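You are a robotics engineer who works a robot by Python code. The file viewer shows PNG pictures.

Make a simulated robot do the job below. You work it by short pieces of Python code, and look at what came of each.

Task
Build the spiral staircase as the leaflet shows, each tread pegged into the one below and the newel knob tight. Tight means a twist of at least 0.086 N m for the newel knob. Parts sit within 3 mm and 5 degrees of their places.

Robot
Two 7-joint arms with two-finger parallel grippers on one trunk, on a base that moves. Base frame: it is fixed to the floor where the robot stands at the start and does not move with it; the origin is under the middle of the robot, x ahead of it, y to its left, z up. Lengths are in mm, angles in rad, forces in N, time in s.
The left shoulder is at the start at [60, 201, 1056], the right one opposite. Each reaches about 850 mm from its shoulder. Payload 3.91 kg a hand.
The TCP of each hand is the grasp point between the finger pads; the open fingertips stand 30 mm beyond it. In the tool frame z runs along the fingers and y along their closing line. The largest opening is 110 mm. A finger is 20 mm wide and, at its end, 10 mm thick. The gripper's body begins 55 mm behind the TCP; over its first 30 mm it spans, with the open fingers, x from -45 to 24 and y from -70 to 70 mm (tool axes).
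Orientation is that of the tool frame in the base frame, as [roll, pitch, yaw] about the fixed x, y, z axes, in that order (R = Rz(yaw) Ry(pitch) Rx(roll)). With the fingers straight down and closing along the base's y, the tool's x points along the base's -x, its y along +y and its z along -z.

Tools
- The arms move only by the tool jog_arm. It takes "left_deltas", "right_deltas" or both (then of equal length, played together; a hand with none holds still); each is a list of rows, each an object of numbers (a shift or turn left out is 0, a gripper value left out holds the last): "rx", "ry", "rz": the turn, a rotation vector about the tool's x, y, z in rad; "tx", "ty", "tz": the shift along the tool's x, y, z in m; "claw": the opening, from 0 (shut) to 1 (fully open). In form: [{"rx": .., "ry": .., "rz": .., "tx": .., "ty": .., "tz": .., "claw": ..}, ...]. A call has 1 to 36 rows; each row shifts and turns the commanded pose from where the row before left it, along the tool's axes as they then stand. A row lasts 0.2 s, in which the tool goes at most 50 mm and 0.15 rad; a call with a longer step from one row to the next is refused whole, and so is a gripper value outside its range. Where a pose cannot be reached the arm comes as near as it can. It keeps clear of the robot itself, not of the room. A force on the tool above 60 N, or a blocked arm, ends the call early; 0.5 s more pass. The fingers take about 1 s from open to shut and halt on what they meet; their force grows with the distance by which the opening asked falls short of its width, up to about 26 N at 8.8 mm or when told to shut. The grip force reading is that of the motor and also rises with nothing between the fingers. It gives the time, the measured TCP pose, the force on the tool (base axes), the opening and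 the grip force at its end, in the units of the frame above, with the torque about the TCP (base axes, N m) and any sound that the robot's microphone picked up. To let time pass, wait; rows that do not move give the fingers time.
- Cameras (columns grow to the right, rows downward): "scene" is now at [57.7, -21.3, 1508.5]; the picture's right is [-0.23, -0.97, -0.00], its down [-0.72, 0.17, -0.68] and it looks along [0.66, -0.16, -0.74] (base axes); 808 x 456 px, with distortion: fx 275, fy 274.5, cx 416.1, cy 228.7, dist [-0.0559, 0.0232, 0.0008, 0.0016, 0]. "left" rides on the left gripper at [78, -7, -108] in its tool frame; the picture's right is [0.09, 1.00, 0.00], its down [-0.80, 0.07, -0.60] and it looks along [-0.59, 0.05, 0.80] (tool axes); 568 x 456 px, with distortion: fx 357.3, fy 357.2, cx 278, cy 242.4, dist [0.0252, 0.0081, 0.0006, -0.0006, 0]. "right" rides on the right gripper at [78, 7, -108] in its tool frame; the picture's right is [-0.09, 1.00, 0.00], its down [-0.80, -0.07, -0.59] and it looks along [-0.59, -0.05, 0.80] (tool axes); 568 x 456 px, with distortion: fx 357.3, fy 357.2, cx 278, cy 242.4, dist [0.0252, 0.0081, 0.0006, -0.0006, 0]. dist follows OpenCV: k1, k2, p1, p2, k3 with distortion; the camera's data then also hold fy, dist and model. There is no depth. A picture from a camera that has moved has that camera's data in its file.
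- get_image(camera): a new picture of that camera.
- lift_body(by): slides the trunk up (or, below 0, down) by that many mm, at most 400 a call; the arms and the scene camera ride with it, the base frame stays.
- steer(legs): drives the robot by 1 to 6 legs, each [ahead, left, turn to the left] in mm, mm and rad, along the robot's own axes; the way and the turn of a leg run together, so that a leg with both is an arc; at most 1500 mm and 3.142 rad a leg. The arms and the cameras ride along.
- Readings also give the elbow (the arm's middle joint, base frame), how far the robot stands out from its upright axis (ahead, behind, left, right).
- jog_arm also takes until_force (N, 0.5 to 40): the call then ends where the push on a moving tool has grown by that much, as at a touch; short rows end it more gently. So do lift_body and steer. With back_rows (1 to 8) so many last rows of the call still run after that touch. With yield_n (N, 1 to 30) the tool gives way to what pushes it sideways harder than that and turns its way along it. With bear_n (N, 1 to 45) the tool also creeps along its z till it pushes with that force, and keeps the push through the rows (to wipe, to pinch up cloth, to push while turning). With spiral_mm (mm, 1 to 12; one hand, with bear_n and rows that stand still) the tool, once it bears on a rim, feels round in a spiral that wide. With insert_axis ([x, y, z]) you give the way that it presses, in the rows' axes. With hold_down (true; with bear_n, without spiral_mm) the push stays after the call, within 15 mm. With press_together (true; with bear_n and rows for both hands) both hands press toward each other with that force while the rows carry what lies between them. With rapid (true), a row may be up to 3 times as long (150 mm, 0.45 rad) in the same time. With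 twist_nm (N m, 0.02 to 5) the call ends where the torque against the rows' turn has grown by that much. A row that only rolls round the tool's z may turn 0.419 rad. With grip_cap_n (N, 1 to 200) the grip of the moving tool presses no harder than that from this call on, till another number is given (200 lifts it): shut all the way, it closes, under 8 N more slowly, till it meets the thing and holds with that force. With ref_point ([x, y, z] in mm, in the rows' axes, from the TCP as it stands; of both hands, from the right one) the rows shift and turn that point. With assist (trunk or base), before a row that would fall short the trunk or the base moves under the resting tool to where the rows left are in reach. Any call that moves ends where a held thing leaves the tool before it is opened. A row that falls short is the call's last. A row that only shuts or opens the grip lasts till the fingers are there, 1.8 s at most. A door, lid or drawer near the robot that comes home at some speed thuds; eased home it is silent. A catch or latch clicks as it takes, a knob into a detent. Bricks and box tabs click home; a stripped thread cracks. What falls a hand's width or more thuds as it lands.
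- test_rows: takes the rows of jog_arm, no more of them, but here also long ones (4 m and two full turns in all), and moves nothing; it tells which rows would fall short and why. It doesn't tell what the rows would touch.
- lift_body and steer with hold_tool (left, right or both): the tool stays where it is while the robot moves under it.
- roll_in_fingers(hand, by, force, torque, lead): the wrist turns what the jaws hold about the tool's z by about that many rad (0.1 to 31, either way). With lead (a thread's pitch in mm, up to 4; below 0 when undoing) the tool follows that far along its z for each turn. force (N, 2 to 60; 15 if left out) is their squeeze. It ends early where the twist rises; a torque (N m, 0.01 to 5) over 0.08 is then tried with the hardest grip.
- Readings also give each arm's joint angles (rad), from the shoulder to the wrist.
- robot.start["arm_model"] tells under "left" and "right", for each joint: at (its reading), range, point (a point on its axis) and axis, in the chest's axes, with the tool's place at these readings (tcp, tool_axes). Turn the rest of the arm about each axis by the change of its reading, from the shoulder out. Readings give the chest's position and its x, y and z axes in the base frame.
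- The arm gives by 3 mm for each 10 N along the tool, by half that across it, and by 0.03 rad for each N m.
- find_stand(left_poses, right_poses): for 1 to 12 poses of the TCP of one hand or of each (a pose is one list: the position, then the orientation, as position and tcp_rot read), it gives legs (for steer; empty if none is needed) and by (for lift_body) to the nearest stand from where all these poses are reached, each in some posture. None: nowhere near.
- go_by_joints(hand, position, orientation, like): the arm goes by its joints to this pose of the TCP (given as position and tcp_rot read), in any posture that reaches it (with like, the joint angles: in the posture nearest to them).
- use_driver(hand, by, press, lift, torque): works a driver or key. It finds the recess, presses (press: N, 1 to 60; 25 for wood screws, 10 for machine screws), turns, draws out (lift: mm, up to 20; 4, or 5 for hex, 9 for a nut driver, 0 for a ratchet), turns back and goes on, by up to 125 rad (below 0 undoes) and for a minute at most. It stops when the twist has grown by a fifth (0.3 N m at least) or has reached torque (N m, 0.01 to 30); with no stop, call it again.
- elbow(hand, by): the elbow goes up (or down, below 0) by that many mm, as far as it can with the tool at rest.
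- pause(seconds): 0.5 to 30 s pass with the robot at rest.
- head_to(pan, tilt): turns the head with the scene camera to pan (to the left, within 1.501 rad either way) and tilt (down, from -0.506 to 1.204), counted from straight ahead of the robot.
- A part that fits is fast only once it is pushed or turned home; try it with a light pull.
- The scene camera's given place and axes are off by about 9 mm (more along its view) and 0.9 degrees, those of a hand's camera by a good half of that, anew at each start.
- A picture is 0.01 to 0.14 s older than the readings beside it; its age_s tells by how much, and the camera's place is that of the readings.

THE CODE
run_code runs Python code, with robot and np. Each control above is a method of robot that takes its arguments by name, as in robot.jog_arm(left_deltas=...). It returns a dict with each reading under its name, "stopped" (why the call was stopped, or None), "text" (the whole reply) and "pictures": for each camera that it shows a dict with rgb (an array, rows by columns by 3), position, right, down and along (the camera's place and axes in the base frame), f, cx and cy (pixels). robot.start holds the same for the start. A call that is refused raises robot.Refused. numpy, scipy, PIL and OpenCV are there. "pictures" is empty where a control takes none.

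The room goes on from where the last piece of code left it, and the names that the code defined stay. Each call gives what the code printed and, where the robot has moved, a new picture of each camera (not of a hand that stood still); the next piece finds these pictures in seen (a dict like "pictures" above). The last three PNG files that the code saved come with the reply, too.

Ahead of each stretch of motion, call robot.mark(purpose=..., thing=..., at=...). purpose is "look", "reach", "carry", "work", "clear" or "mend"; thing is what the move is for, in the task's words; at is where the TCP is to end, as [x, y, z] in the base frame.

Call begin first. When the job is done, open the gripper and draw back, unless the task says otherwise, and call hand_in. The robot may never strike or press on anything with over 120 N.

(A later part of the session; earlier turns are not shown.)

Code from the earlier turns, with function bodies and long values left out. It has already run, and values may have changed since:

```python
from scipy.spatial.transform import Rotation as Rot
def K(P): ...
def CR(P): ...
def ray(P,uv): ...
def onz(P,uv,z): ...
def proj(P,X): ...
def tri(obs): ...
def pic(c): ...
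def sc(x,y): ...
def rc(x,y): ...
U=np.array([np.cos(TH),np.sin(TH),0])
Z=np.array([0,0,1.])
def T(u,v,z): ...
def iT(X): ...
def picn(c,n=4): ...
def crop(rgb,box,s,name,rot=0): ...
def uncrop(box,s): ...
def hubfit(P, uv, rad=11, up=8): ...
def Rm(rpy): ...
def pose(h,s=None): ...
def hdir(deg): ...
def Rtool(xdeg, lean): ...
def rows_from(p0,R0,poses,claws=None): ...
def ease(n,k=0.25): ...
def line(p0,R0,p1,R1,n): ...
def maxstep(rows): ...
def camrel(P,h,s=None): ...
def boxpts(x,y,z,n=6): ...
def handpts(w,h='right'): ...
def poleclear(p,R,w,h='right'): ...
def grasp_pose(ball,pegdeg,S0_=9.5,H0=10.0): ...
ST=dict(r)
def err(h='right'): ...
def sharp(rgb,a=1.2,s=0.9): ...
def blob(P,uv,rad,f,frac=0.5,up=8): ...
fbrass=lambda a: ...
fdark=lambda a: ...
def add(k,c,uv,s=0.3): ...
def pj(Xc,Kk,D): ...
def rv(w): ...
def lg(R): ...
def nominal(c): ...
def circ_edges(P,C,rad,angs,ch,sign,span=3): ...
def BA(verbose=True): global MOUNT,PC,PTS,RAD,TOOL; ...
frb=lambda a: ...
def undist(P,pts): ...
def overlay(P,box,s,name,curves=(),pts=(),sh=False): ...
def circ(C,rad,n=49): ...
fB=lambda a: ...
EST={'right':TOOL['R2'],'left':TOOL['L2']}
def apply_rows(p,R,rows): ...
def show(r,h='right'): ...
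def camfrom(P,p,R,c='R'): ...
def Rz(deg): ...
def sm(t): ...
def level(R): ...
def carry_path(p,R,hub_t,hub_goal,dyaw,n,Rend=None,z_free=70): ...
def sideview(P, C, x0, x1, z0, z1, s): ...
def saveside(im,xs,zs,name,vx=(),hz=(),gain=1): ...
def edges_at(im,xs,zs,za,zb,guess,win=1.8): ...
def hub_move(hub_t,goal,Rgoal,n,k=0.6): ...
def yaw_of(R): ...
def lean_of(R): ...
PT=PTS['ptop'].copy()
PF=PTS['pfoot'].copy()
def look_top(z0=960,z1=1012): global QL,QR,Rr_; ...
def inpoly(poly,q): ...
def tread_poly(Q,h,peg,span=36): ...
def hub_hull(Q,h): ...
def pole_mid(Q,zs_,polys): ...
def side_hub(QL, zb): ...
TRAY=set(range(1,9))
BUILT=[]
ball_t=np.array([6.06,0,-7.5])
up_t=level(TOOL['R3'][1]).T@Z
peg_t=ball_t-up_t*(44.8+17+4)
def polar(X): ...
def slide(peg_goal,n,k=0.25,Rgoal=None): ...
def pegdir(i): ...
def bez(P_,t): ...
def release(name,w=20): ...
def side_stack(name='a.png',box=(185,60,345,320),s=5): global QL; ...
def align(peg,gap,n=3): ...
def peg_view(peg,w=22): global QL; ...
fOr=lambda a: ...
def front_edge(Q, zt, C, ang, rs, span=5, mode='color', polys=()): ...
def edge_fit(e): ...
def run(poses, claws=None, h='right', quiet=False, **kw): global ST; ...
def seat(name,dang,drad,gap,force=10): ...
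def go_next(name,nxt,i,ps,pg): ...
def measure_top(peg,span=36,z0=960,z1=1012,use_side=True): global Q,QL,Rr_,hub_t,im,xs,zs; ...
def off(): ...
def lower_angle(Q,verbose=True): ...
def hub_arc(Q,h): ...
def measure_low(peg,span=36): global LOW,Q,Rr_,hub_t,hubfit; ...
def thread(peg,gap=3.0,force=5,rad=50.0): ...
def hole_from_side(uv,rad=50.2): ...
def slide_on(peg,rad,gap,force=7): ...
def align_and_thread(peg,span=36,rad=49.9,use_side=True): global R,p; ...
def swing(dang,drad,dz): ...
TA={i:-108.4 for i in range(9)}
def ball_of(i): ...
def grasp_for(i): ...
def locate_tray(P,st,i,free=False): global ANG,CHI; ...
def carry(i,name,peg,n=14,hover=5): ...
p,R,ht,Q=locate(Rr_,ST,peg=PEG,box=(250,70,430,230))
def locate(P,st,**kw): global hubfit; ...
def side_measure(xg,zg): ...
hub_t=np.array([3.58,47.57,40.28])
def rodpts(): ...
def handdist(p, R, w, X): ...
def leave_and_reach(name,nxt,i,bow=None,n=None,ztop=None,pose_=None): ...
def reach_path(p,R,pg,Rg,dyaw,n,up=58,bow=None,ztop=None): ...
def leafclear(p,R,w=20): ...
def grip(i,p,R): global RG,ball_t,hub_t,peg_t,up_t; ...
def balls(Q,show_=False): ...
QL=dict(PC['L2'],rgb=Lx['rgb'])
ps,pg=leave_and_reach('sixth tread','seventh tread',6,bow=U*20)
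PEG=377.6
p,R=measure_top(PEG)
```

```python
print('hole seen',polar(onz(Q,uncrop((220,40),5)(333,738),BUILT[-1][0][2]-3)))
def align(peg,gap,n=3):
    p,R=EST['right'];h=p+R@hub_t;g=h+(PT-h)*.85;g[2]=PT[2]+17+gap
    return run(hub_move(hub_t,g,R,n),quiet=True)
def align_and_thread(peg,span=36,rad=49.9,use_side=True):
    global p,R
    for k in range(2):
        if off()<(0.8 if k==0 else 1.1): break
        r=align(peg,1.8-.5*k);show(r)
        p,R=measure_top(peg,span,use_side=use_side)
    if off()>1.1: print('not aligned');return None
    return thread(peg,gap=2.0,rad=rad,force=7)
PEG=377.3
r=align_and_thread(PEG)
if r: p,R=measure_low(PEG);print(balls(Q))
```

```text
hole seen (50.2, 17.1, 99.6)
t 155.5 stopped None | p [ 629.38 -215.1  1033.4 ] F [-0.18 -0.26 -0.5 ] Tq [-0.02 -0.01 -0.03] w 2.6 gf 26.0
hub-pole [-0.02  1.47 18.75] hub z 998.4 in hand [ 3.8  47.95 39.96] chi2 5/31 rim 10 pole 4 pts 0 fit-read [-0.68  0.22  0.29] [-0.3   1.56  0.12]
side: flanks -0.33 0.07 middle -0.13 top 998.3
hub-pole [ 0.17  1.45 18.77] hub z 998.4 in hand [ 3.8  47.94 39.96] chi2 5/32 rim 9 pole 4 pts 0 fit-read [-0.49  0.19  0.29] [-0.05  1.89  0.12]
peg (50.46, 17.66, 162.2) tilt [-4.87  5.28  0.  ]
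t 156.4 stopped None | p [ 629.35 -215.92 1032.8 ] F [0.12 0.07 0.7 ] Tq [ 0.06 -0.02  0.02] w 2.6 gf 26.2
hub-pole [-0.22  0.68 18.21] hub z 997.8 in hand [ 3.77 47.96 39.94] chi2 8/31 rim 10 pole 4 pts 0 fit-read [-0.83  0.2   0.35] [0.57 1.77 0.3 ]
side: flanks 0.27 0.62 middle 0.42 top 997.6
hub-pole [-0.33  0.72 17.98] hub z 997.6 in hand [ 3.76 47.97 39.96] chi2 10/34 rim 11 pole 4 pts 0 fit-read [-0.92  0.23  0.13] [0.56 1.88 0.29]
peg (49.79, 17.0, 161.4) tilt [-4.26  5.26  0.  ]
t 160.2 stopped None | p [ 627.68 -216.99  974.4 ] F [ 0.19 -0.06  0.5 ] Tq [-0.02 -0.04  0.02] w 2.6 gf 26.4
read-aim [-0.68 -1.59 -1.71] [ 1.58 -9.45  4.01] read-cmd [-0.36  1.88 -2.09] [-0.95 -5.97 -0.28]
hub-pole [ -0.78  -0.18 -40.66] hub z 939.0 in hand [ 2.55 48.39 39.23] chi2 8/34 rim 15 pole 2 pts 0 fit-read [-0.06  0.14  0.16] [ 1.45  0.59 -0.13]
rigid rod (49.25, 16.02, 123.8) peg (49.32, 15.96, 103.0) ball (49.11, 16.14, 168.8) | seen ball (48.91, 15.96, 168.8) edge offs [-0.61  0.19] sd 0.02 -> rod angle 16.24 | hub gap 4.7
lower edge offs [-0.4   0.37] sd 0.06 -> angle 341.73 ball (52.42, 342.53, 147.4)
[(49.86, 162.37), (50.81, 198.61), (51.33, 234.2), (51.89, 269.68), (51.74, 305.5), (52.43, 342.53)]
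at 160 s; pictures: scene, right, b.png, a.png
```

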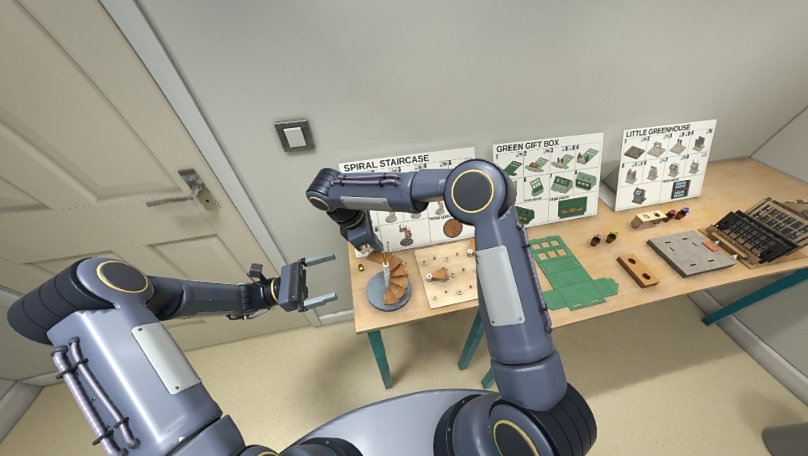

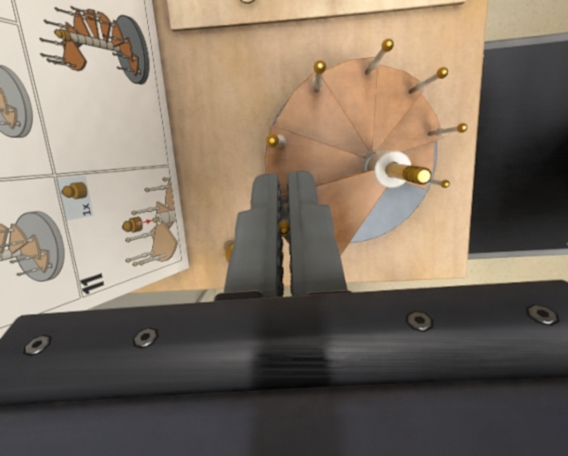

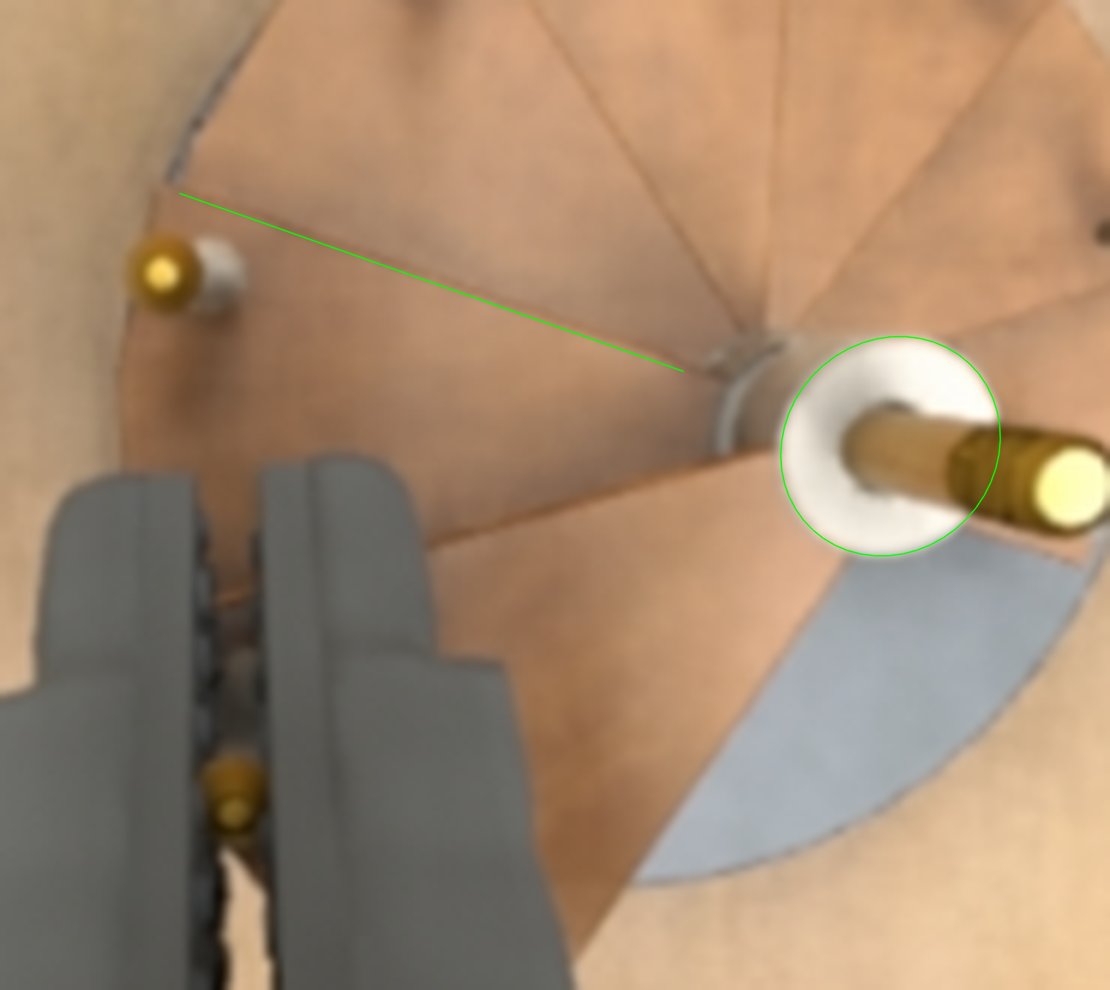

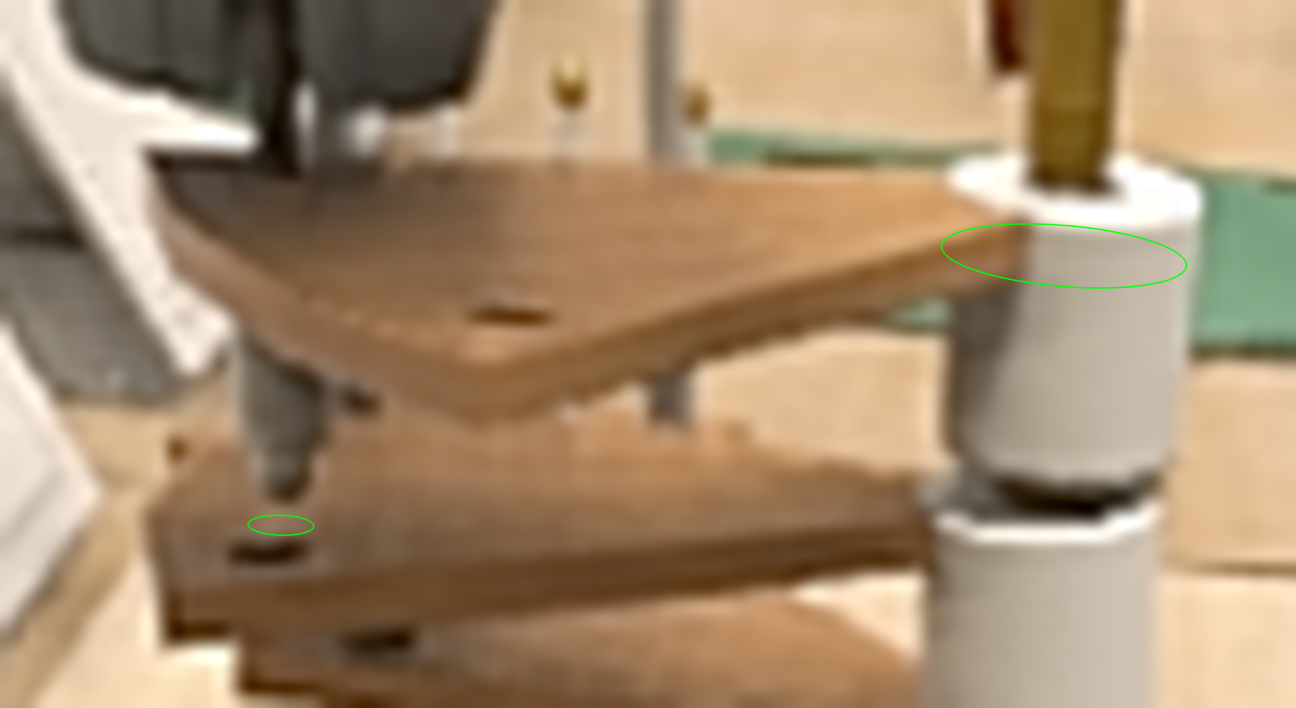

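```python
r=seat('seventh tread',0.3,0.8,LOW['gap'])
p,R=measure_low(PEG);print(balls(Q))
```

```text
t 162.6 stopped None | p [ 629.57 -215.15  969.3 ] F [ 1.88 -0.34  7.8 ] Tq [-0.12  0.35  0.03] w 2.6 gf 25.6
sank by 5.3
hub-pole [ -0.36   0.51 -45.14] hub z 934.5 in hand [ 2.77 48.62 39.28] chi2 14/35 rim 15 pole 3 pts 0 fit-read [-0.92 -0.47  0.05] [-0.48  0.64  0.46]
rigid rod (50.13, 16.97, 118.6) peg (49.92, 16.88, 97.8) ball (50.58, 17.16, 163.6) | seen ball (50.43, 16.98, 163.6) edge offs [-0.15  0.25] sd 0.01 -> rod angle 17.26 | hub gap 0.2
lower edge offs [-0.59  0.02] sd 0.04 -> angle 341.33 ball (50.1, 340.93, 147.4)
[(49.05, 162.38), (49.82, 198.93), (50.37, 235.28), (50.99, 270.45), (50.77, 305.15), (50.12, 340.89)]
at 163 s; pictures: scene, right, b.png, a.png
```

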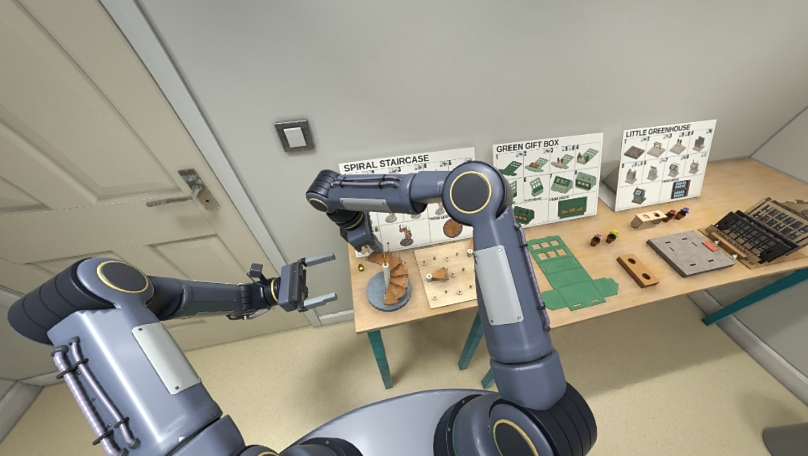

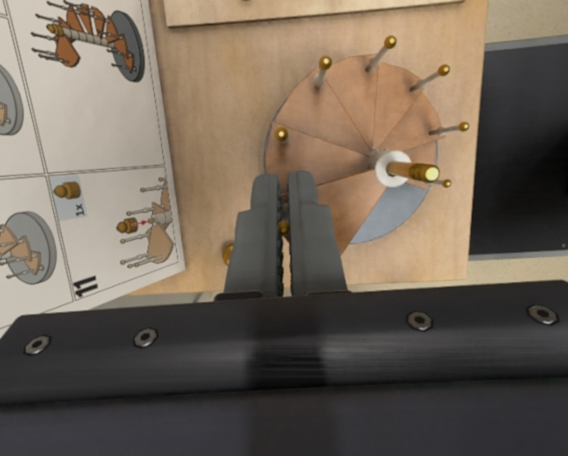

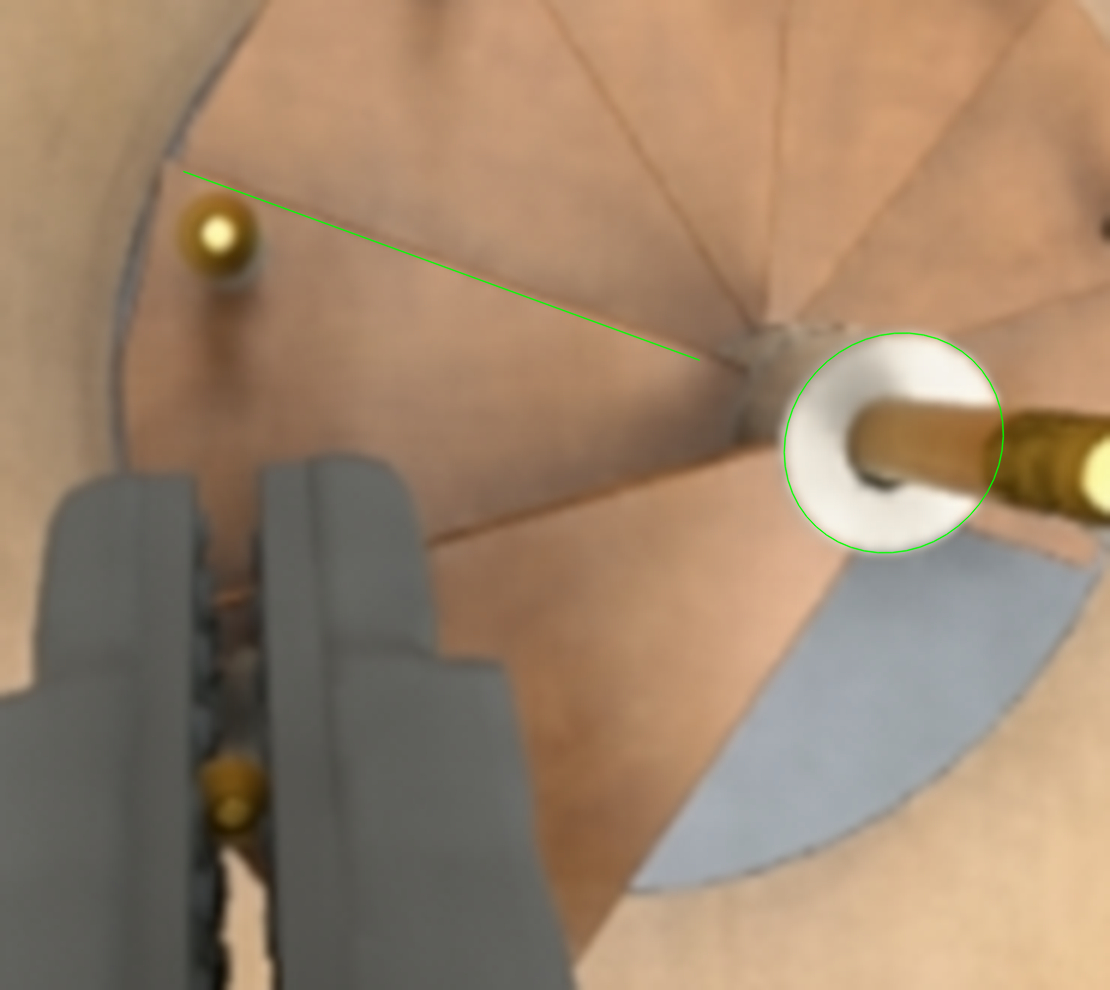

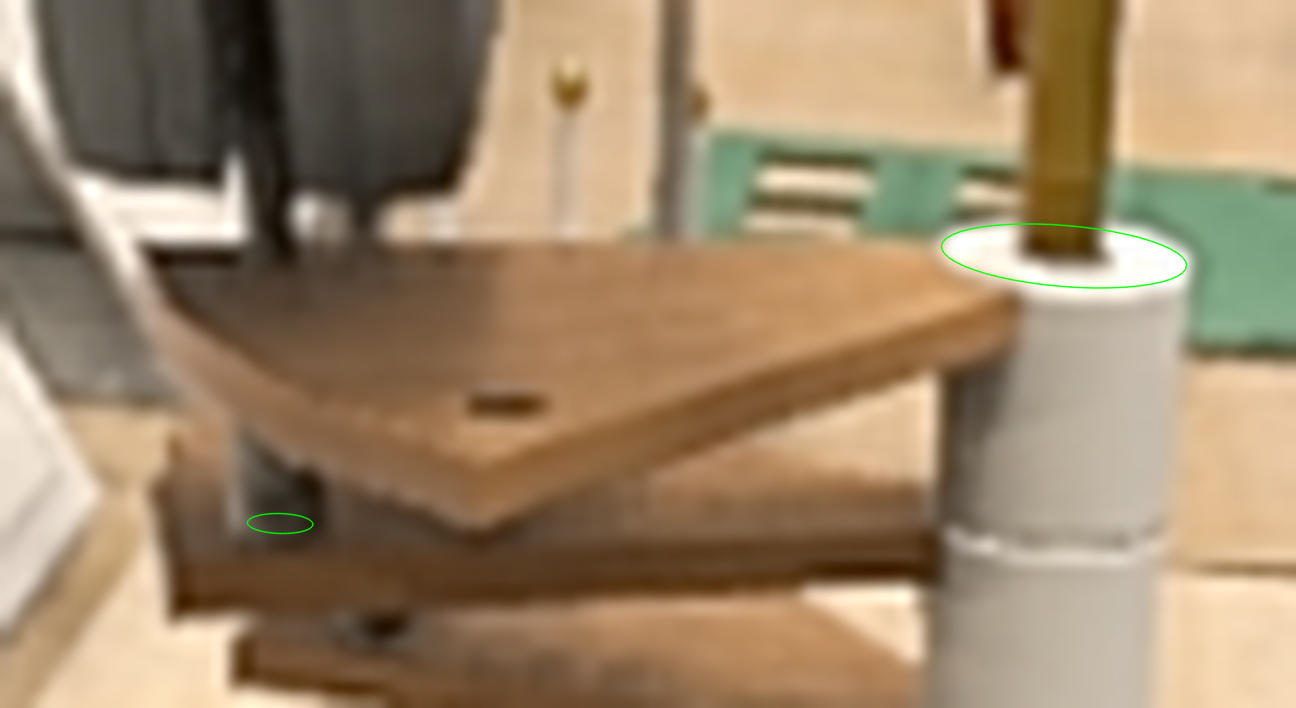

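```python
BUILT.append((np.r_[PF[:2],934.9],377.0))
def release(name,w=20):
    p,R=EST['right'];robot.mark(purpose='clear',thing=name,at=[float(x) for x in p+Z*58])
    f=ST['right_wrist_force'][2]
    if f>4:
        r=run([(p+Z*f*.42,R),(p+Z*f*.42,R)],[None,w/110],quiet=True);EST['right']=(p,R);return r
    return run([(p,R)],[w/110],quiet=True)
ps,pg=leave_and_reach('seventh tread','eighth tread',3,bow=U*40,ztop=1085)
print([round(leafclear(q,Q_)) for q,Q_ in ps],[round(min(poleclear(q,Q_,20),handdist(q,Q_,20,rodpts()))) for q,Q_ in ps])
print(robot.test_rows(right_deltas=rows_from(*EST['right'],ps))['text'])
```

```text
-127.58717691102211 pole [22, 22, 29, 38, 46, 54, 60, 67, 74, 82, 90, 99, 107, 115, 122, 129, 134, 134, 130, 128, 126, 124, 123, 123, 123, 123, 123] (np.float64(30.000000000060087), np.float64(0.1309218065433206)) rods [10, 10, 18, 30, 41, 52, 62, 73, 83, 90, 96, 99]
[139, 150, 166, 179, 185, 191, 196, 203, 209, 216, 223, 230, 236, 242, 246, 218, 210, 198, 185, 172, 160, 148, 140, 130, 121, 113, 110] [10, 10, 18, 30, 41, 52, 60, 67, 74, 82, 90, 99, 101, 103, 105, 106, 103, 100, 95, 90, 88, 88, 81, 75, 73, 72, 72]
every row is in reach
at 163 s; pictures: scene
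```

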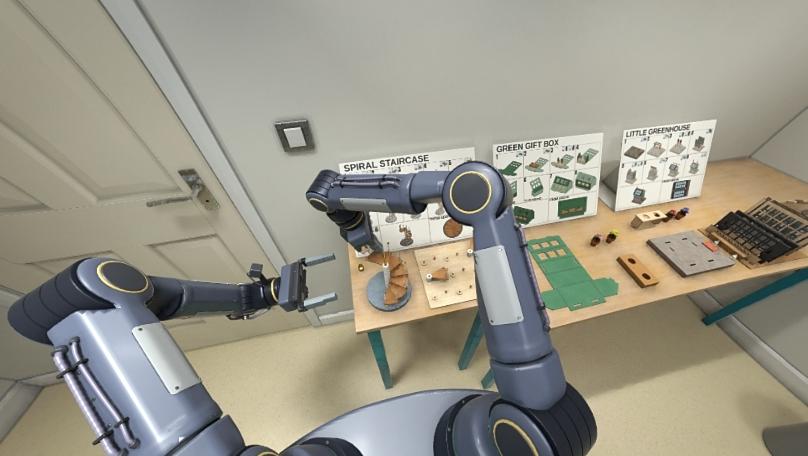

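```python
p,R=go_next('seventh tread','eighth tread',3,ps,pg)
```

```text
t 170.0 stopped None | p [ 573.91 -406.94  862.  ] F [-0.19  0.06  0.  ] Tq [-0.02 -0.01 -0.01] w 19.8 gf 0.0
read-aim [-0.28 -0.39 -0.4 ] [-2.21 -2.06 -3.07] read-cmd [-0.34  2.39 -1.37] [-2.21 -2.06 -3.07]
ball px [284.12 226.94] 12.3 at 50.1 mm -108.4 deg ball in tool [ 7.63  0.2  -6.91] chi2 6 2 tool-aim [ 1.09 -1.08 -0.05] [-2.31 -2.42 -2.85]
at 170 s; pictures: scene, right, a.png, b.png
```

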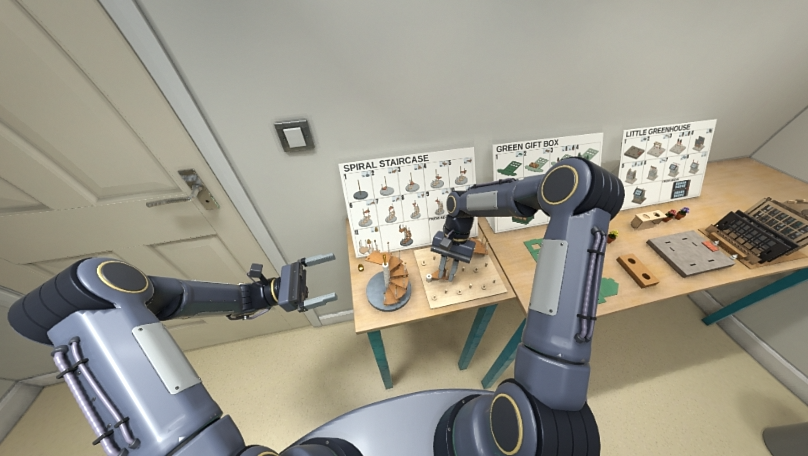

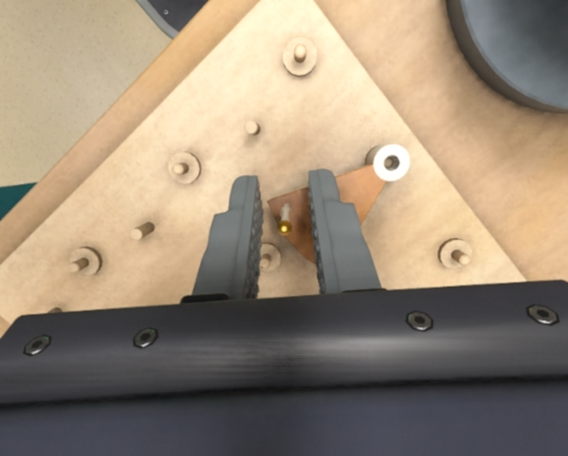

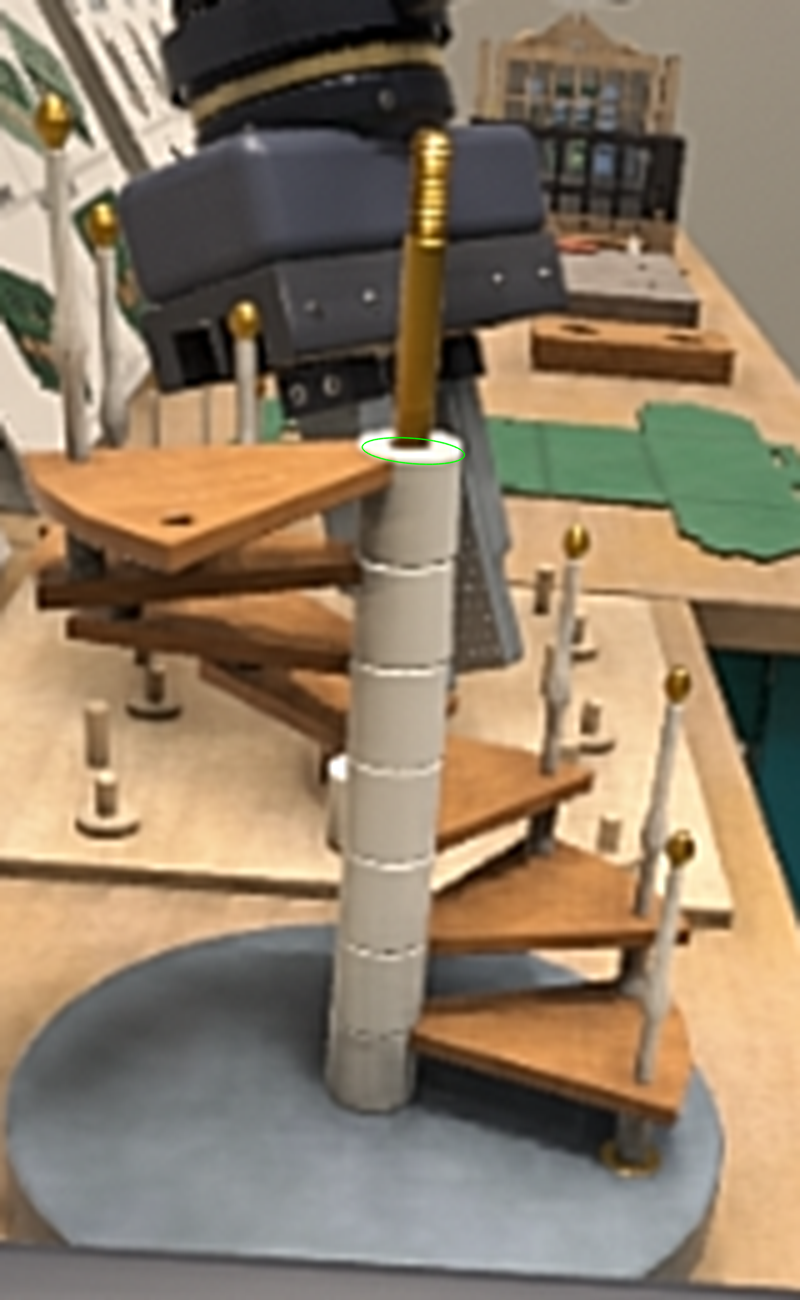

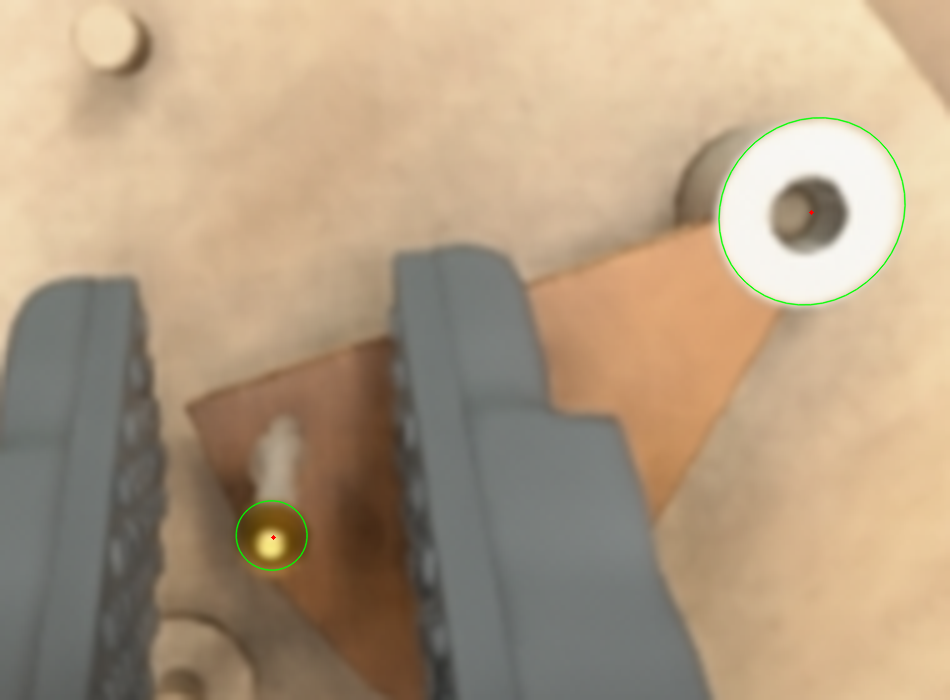

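```python
def carry_path(p,R,hub_t,hub_goal,dyaw,n,Rend=None,z_free=70):
    h0=p+R@hub_t;Rend=Rz(dyaw)@level(R) if Rend is None else Rend
    corr=lg(Rz(-dyaw)@Rend@R.T)/1000;sy=ease(n,0.14)
    ps=[(p+Z*3,R),(p+Z*10,R),(p+Z*24,R)];dz=hub_goal[2]-h0[2]
    for i in range(1,n+1):
        t=i/n;z=24+(dz-24)*(1-(1-min(1,t/0.6))**2);s=sm((t-0.08)/0.92)
        h=h0+(hub_goal-h0)*s;h[2]=h0[2]+z;Q=Rz(dyaw*sy[i-1])@Rot.from_rotvec(corr*s).as_matrix()@R
        ps.append((h-Q@hub_t,Q))
    return ps
def load_clear(q,Q,span=36):
    h=q+Q@hub_t;d=iT(Q@(peg_t-hub_t));a=np.degrees(np.arctan2(d[1],d[0]))
    X=[h-Z*17+hdir(b)*8 for b in range(0,360,45)]+[q+Q@peg_t]+[h-Z*4+hdir(b)*r_ for b in np.linspace(a-7,a+span+7,8) for r_ in(20,35,48,58)]
    Y=np.vstack([rodpts(),[PF+(PT-PF)*s for s in np.linspace(0,1,20)]])
    return float(np.linalg.norm(np.array(X)[:,None]-Y[None],axis=2).min())
def carry(i,name,peg,n=14,hover=5,span=36,dyaw=None,go=True):
    p,R=EST['right'];dyaw=peg-360-TA[i] if dyaw is None else dyaw
    n=max(n,int(np.ceil(abs(np.radians(dyaw))*1.15/0.143)))
    ps=carry_path(p,R,hub_t,PT+Z*(17+24),dyaw,n)
    q,Q=ps[-1];ps+=[(q-Z*(24-hover)*k,Q) for k in(.35,.8,1)]
    rows=rows_from(p,R,ps);print(maxstep(rows),len(rows),dyaw)
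    cl=[round(min(load_clear(q_,Q_,span),handdist(q_,Q_,3,rodpts()),poleclear(q_,Q_,3))) for q_,Q_ in ps];print(cl);assert min(cl[:-3])>15
    t=robot.test_rows(right_deltas=rows)['text'];print(t);assert t.startswith('every row')
    if not go: return
    robot.mark(purpose='carry',thing=name,at=[float(x) for x in q-Z*(PT[2]+24-BUILT[-1][0][2])])
    r=run(ps);TRAY.discard(i);print(r['right_joint angles']);return r
BUILT[-1]=(np.r_[PF[:2],935.2],377.3)
r=grip(3,p,R)
PEG=412.8
r=carry(3,'eighth tread',PEG,hover=4.0)
p,R=measure_top(PEG);la=lower_angle(Q);print(off(),balls(Q))
```

```text
t 170.7 stopped None | p [ 575.83 -407.5   861.2 ] F [-0.55 -0.46  0.  ] Tq [-0.01  0.02  0.02] w 3.0 gf 26.2
ball px [283.2  224.96] 12.0 at 50.1 mm -108.3 deg ball in tool [ 8.57 -0.11 -6.96] chi2 6 2 tool-aim [ 0.87 -0.26 -0.4 ] [-0.3   0.72  0.57]
lean 21.83235970748785 tilt y -1.0825684353622822 ball_t [ 8.48  0.   -6.99] hub_t [ 6.34 47.68 40.27]
(np.float64(23.805460951150707), np.float64(0.13594911713148536)) 29 161.20000000000002
[74, 74, 75, 71, 65, 63, 60, 57, 55, 57, 59, 60, 60, 60, 59, 54, 47, 39, 34, 29, 23, 19, 22, 24, 25, 25, 19, 11, 9]
every row is in reach
t 176.9 stopped None | p [ 606.37 -189.15 1034.5 ] F [-0.03 -0.1  -0.2 ] Tq [ 0.02 -0.02  0.  ] w 3.0 gf 26.2
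read-aim [-1.37  0.98 -1.13] [-7.61 -1.22 -0.64] read-cmd [ 0.52  2.43 -2.55] [-4.59 -0.45 -2.93]
[-0.312, 0.874, 0.616, 1.372, -1.061, 1.555, -1.054]
hub-pole [-2.76  2.8  20.84] hub z 1000.4 in hand [ 5.52 47.64 39.89] chi2 10/19 rim 1 pole 1 pts 0 fit-read [-0.88  1.3   0.6 ] [-0.88 -0.37 -1.29]
side: flanks 3.26 1.26 middle 3.46 top 1000.0
hub-pole [-3.31  2.57 20.41] hub z 1000.0 in hand [ 5.4  47.72 40.14] chi2 12/23 rim 3 pole 1 pts 0 fit-read [-1.36  1.11  0.44] [-1.06 -0.45 -1.32]
peg (49.9, 56.38, 163.6) tilt [-8.68 -1.65  0.  ]
lower edge offs [-0.28  0.58] sd 0.05 -> angle 377.97 ball (52.9, 18.11, 164.8)
4.195012616384613 [(49.69, 161.22), (50.36, 198.35), (50.98, 234.02), (51.32, 269.86), (51.59, 306.06), (52.25, 341.65), (52.9, 18.1)]
at 177 s; pictures: scene, right, a.png, b.png
```

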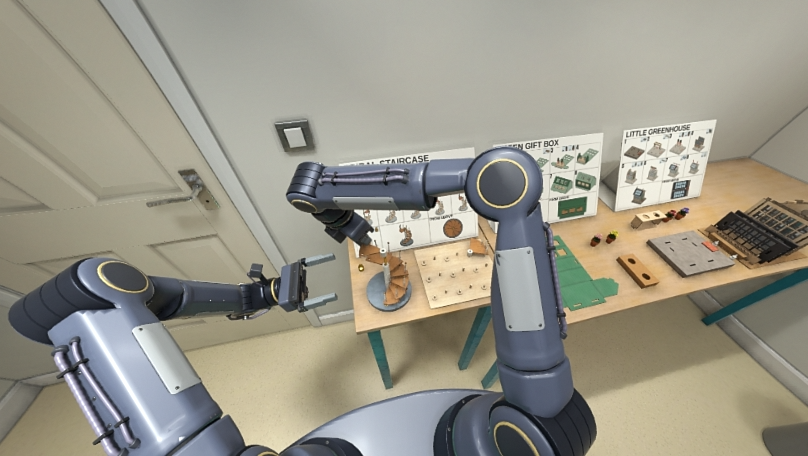

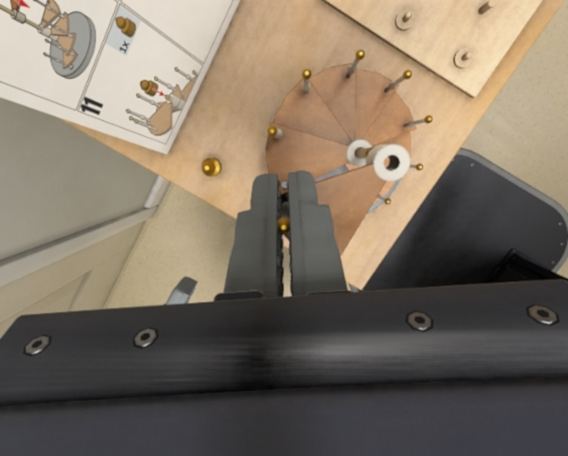

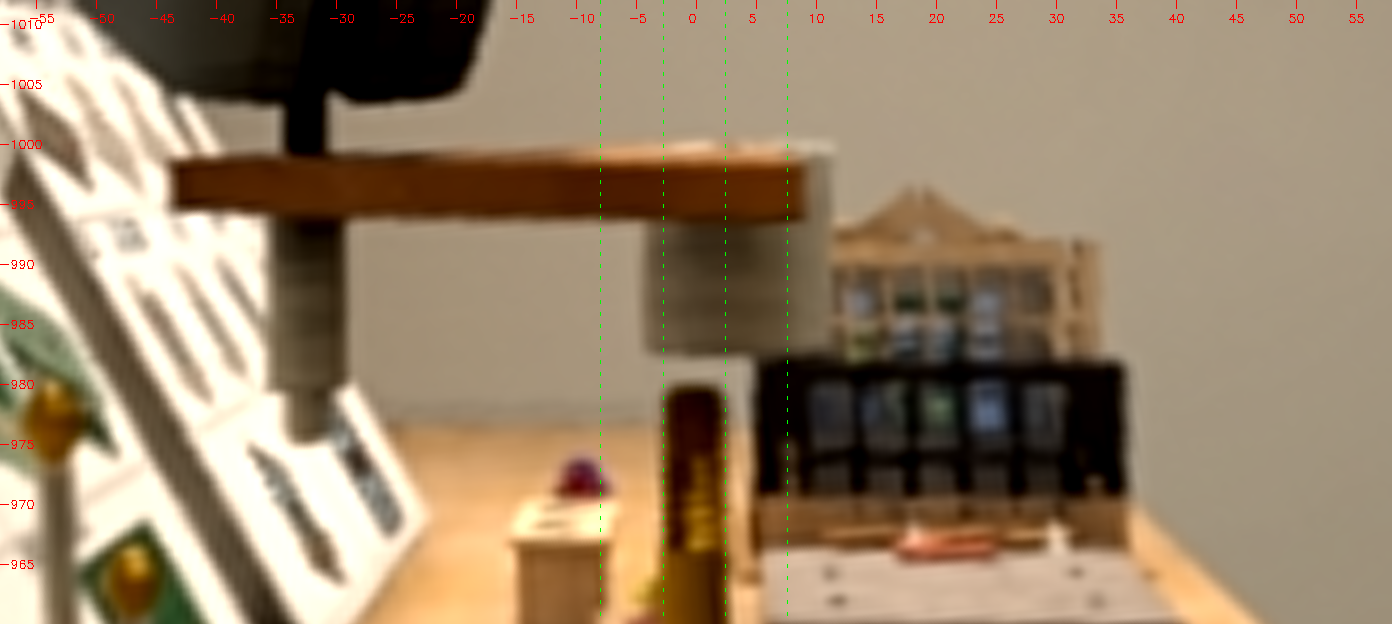

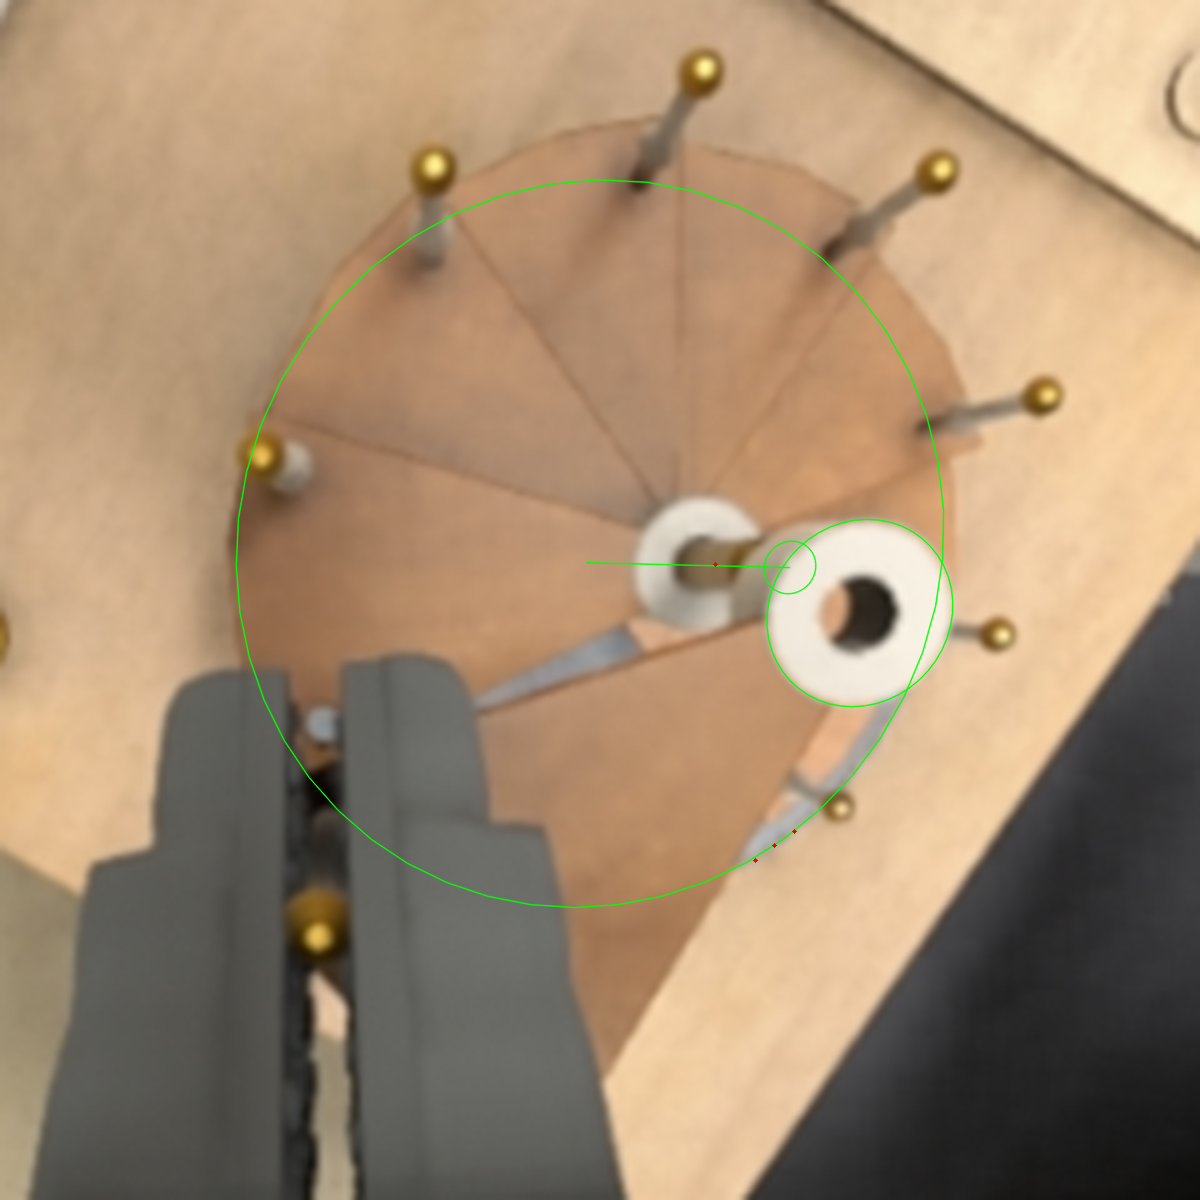

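```python
_pm=pole_mid
def pole_mid(Q,zs_,polys):
    zlo=BUILT[-1][0][2];return _pm(Q,np.arange(zlo+3,PT[2]-1,1.5),polys)
KT=PTS['ktop'].copy()
p,R=measure_top(PEG)
print('hole seen',polar(onz(Q,uncrop((220,40),5)(324,724),BUILT[-1][0][2]-3)),'lower hub',iT(onz(Q,uncrop((220,40),5)(699,563),BUILT[-1][0][2])-PF))
PEG=412.7
p,R=EST['right'];h=p+R@hub_t;g=h+(PT-h)*.93;g[2]=PT[2]+17+2
r=run(hub_move(hub_t,g,rv(0.5*np.cross(R@up_t,Z)*1000)@R,4),quiet=True);show(r)
p,R=measure_top(PEG);print(off())
```

```text
hub-pole [-2.91  2.92 20.55] hub z 1000.2 in hand [ 5.4  47.7  40.14] chi2 9/22 rim 2 pole 3 pts 0 fit-read [-0.96  1.44  0.6 ] [-0.79 -0.32 -1.32]
side: flanks 3.26 3.71 middle 3.51 top 1000.0
hub-pole [-3.34  2.82 20.36] hub z 1000.0 in hand [ 5.34 47.75 40.24] chi2 16/29 rim 5 pole 5 pts 0 fit-read [-1.36  1.36  0.52] [-0.97 -0.76 -1.35]
peg (50.12, 56.53, 163.7) tilt [-8.59 -1.97  0.  ]
hole seen (50.73, 52.64, 117.0) lower hub [  0.73   0.42 119.98]
t 178.1 stopped None | p [ 608.33 -190.98 1033.4 ] F [-0.86 -0.79  0.7 ] Tq [-0.01  0.01  0.03] w 3.0 gf 25.2
hub-pole [-0.2   0.71 19.64] hub z 999.3 in hand [ 5.27 47.77 40.2 ] chi2 9/19 rim 2 pole 0 pts 0 fit-read [-0.09  0.74  1.21] [-0.13  1.93  0.74]
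side: flanks 0.45 1.65 middle 0.45 top 999.7
hub-pole [-0.32  0.57 20.01] hub z 999.6 in hand [ 5.34 47.73 40.05] chi2 9/23 rim 4 pole 0 pts 0 fit-read [-0.25  0.59  1.4 ] [-0.31  1.85  0.74]
peg (50.13, 52.23, 163.4) tilt [-1.38 -1.81  0.  ]
0.6576282140779552
at 178 s; pictures: scene, right, a.png, b.png
```

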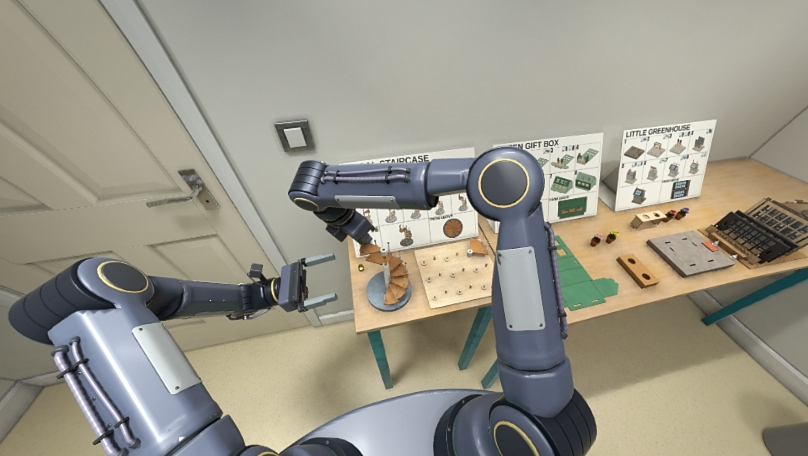

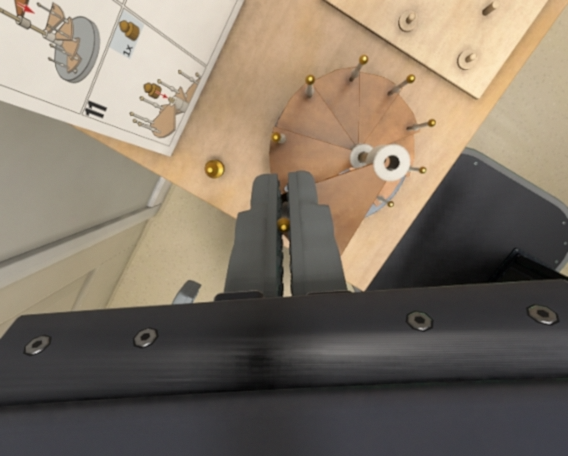

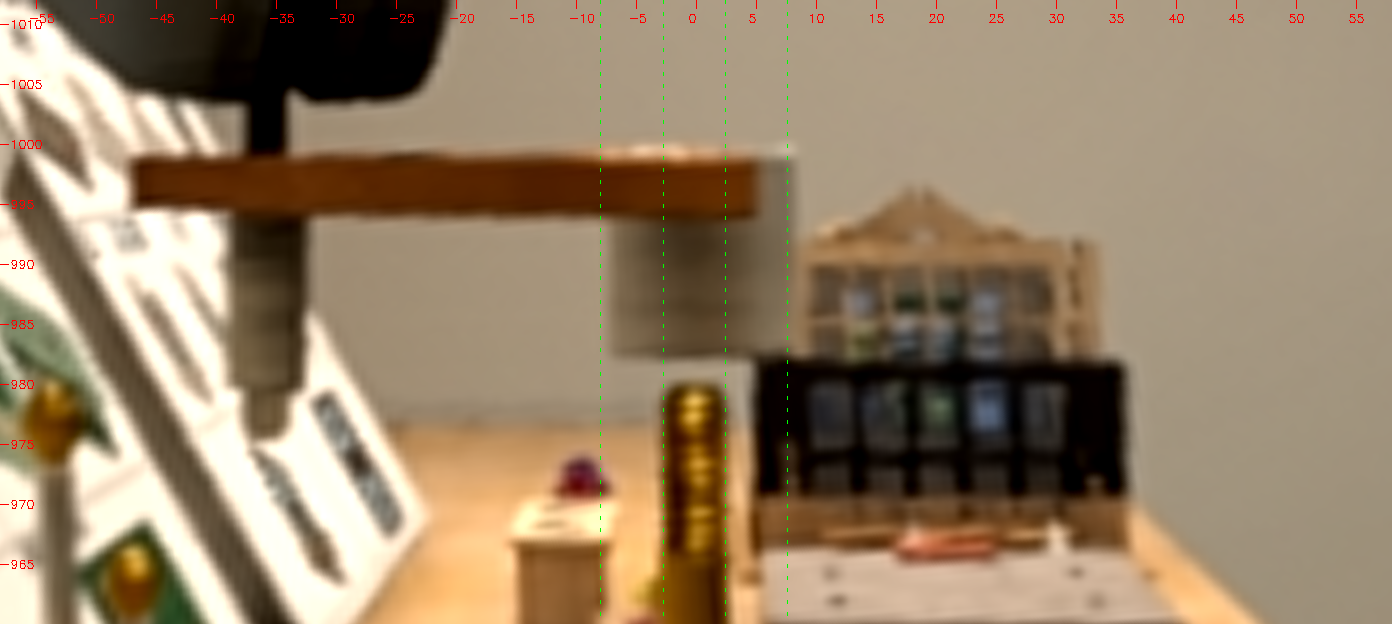

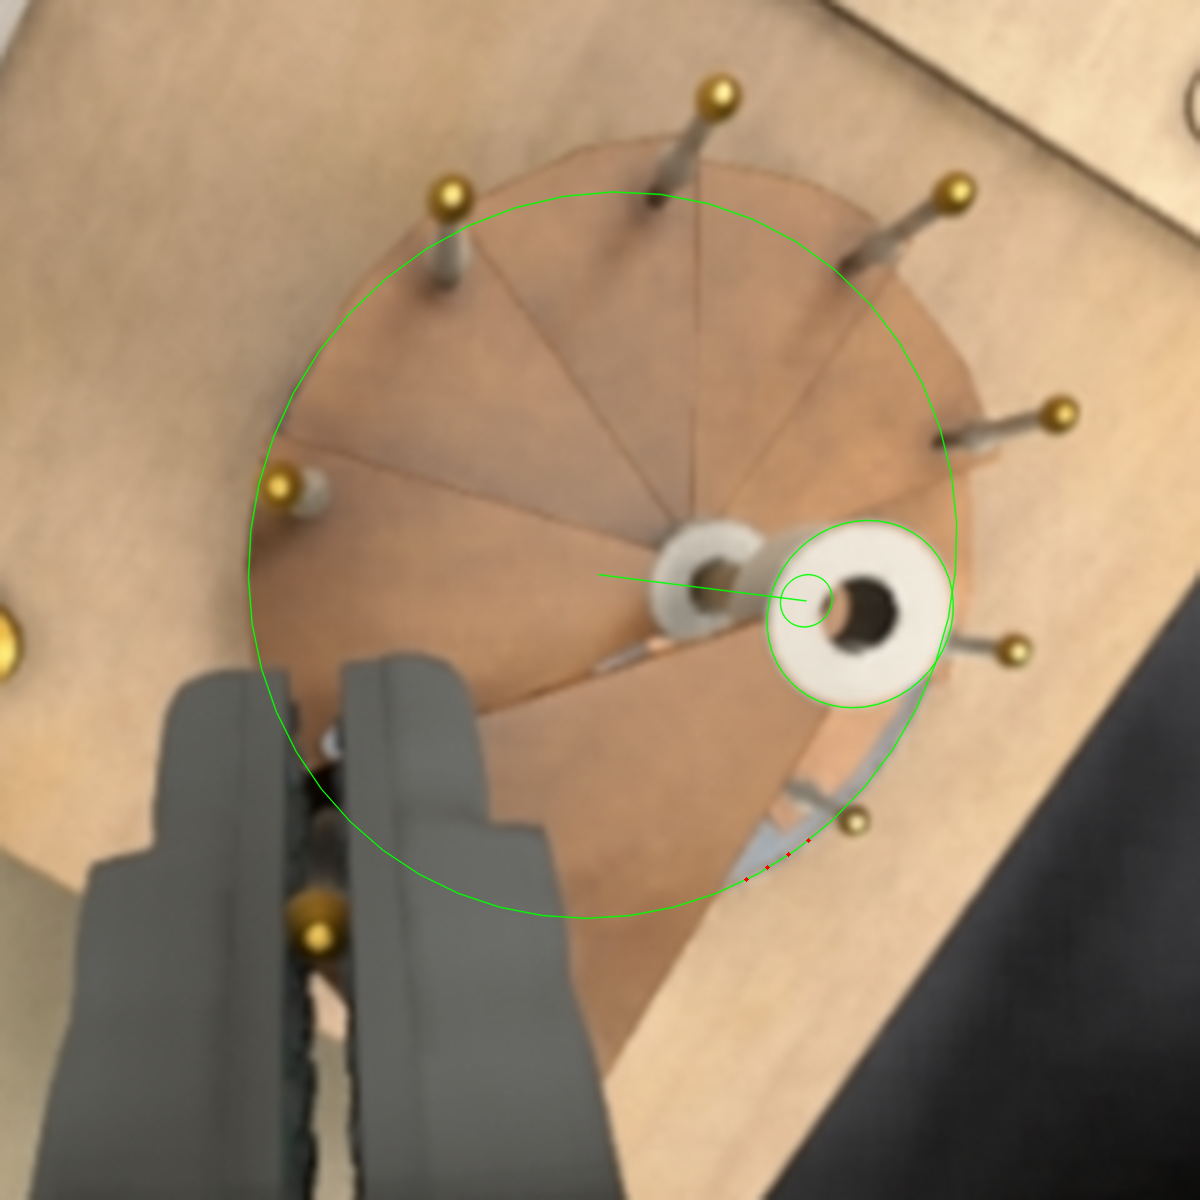

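```python
import inspect
print(PEG,hub_t,ball_t,up_t,peg_t)
print(pose('right'))
```

```text
412.7 [ 5.34 47.73 40.05] [ 8.48  0.   -6.99] [ 0.37 -0.   -0.93] [-15.99   0.    54.09]
(array([ 637.5,  -11.6, 1033.4]), array([[ 0.72, -0.63,  0.29],
       [-0.59, -0.78, -0.23],
       [ 0.37, -0.  , -0.93]]))
at 178 s; pictures: none, as the robot has not moved
```

```python
r=thread(PEG,gap=2.0,rad=50.1,force=7); p,R=measure_low(PEG)
```

```text
t 181.4 stopped None | p [ 609.74 -191.5   991.4 ] F [ 0.23  0.77 -0.8 ] Tq [ 0.01 -0.04  0.01] w 2.6 gf 26.3
read-aim [ 2.1  -1.27 -1.94] [-3.82  2.22  3.1 ] read-cmd [ 1.19  2.69 -2.99] [-6.43  0.14 -1.77]
hub-pole [  0.41  -0.17 -23.33] hub z 956.3 in hand [ 3.95 48.12 39.25] chi2 12/22 rim 5 pole 0 pts 0 fit-read [-0.74  0.14 -0.35] [1.03 0.3  1.44]
rigid rod (49.94, 50.73, 140.5) peg (49.87, 50.68, 119.7) ball (50.1, 50.84, 185.5) | seen ball (50.1, 51.17, 185.5) edge offs [-0.96  0.66] sd 0.04 -> rod angle 51.48 | hub gap 4.6
lower edge offs [0.   0.72] sd 0.04 -> angle 378.12 ball (52.41, 18.7, 164.8)
at 181 s; pictures: scene, right, b.png, a.png
```

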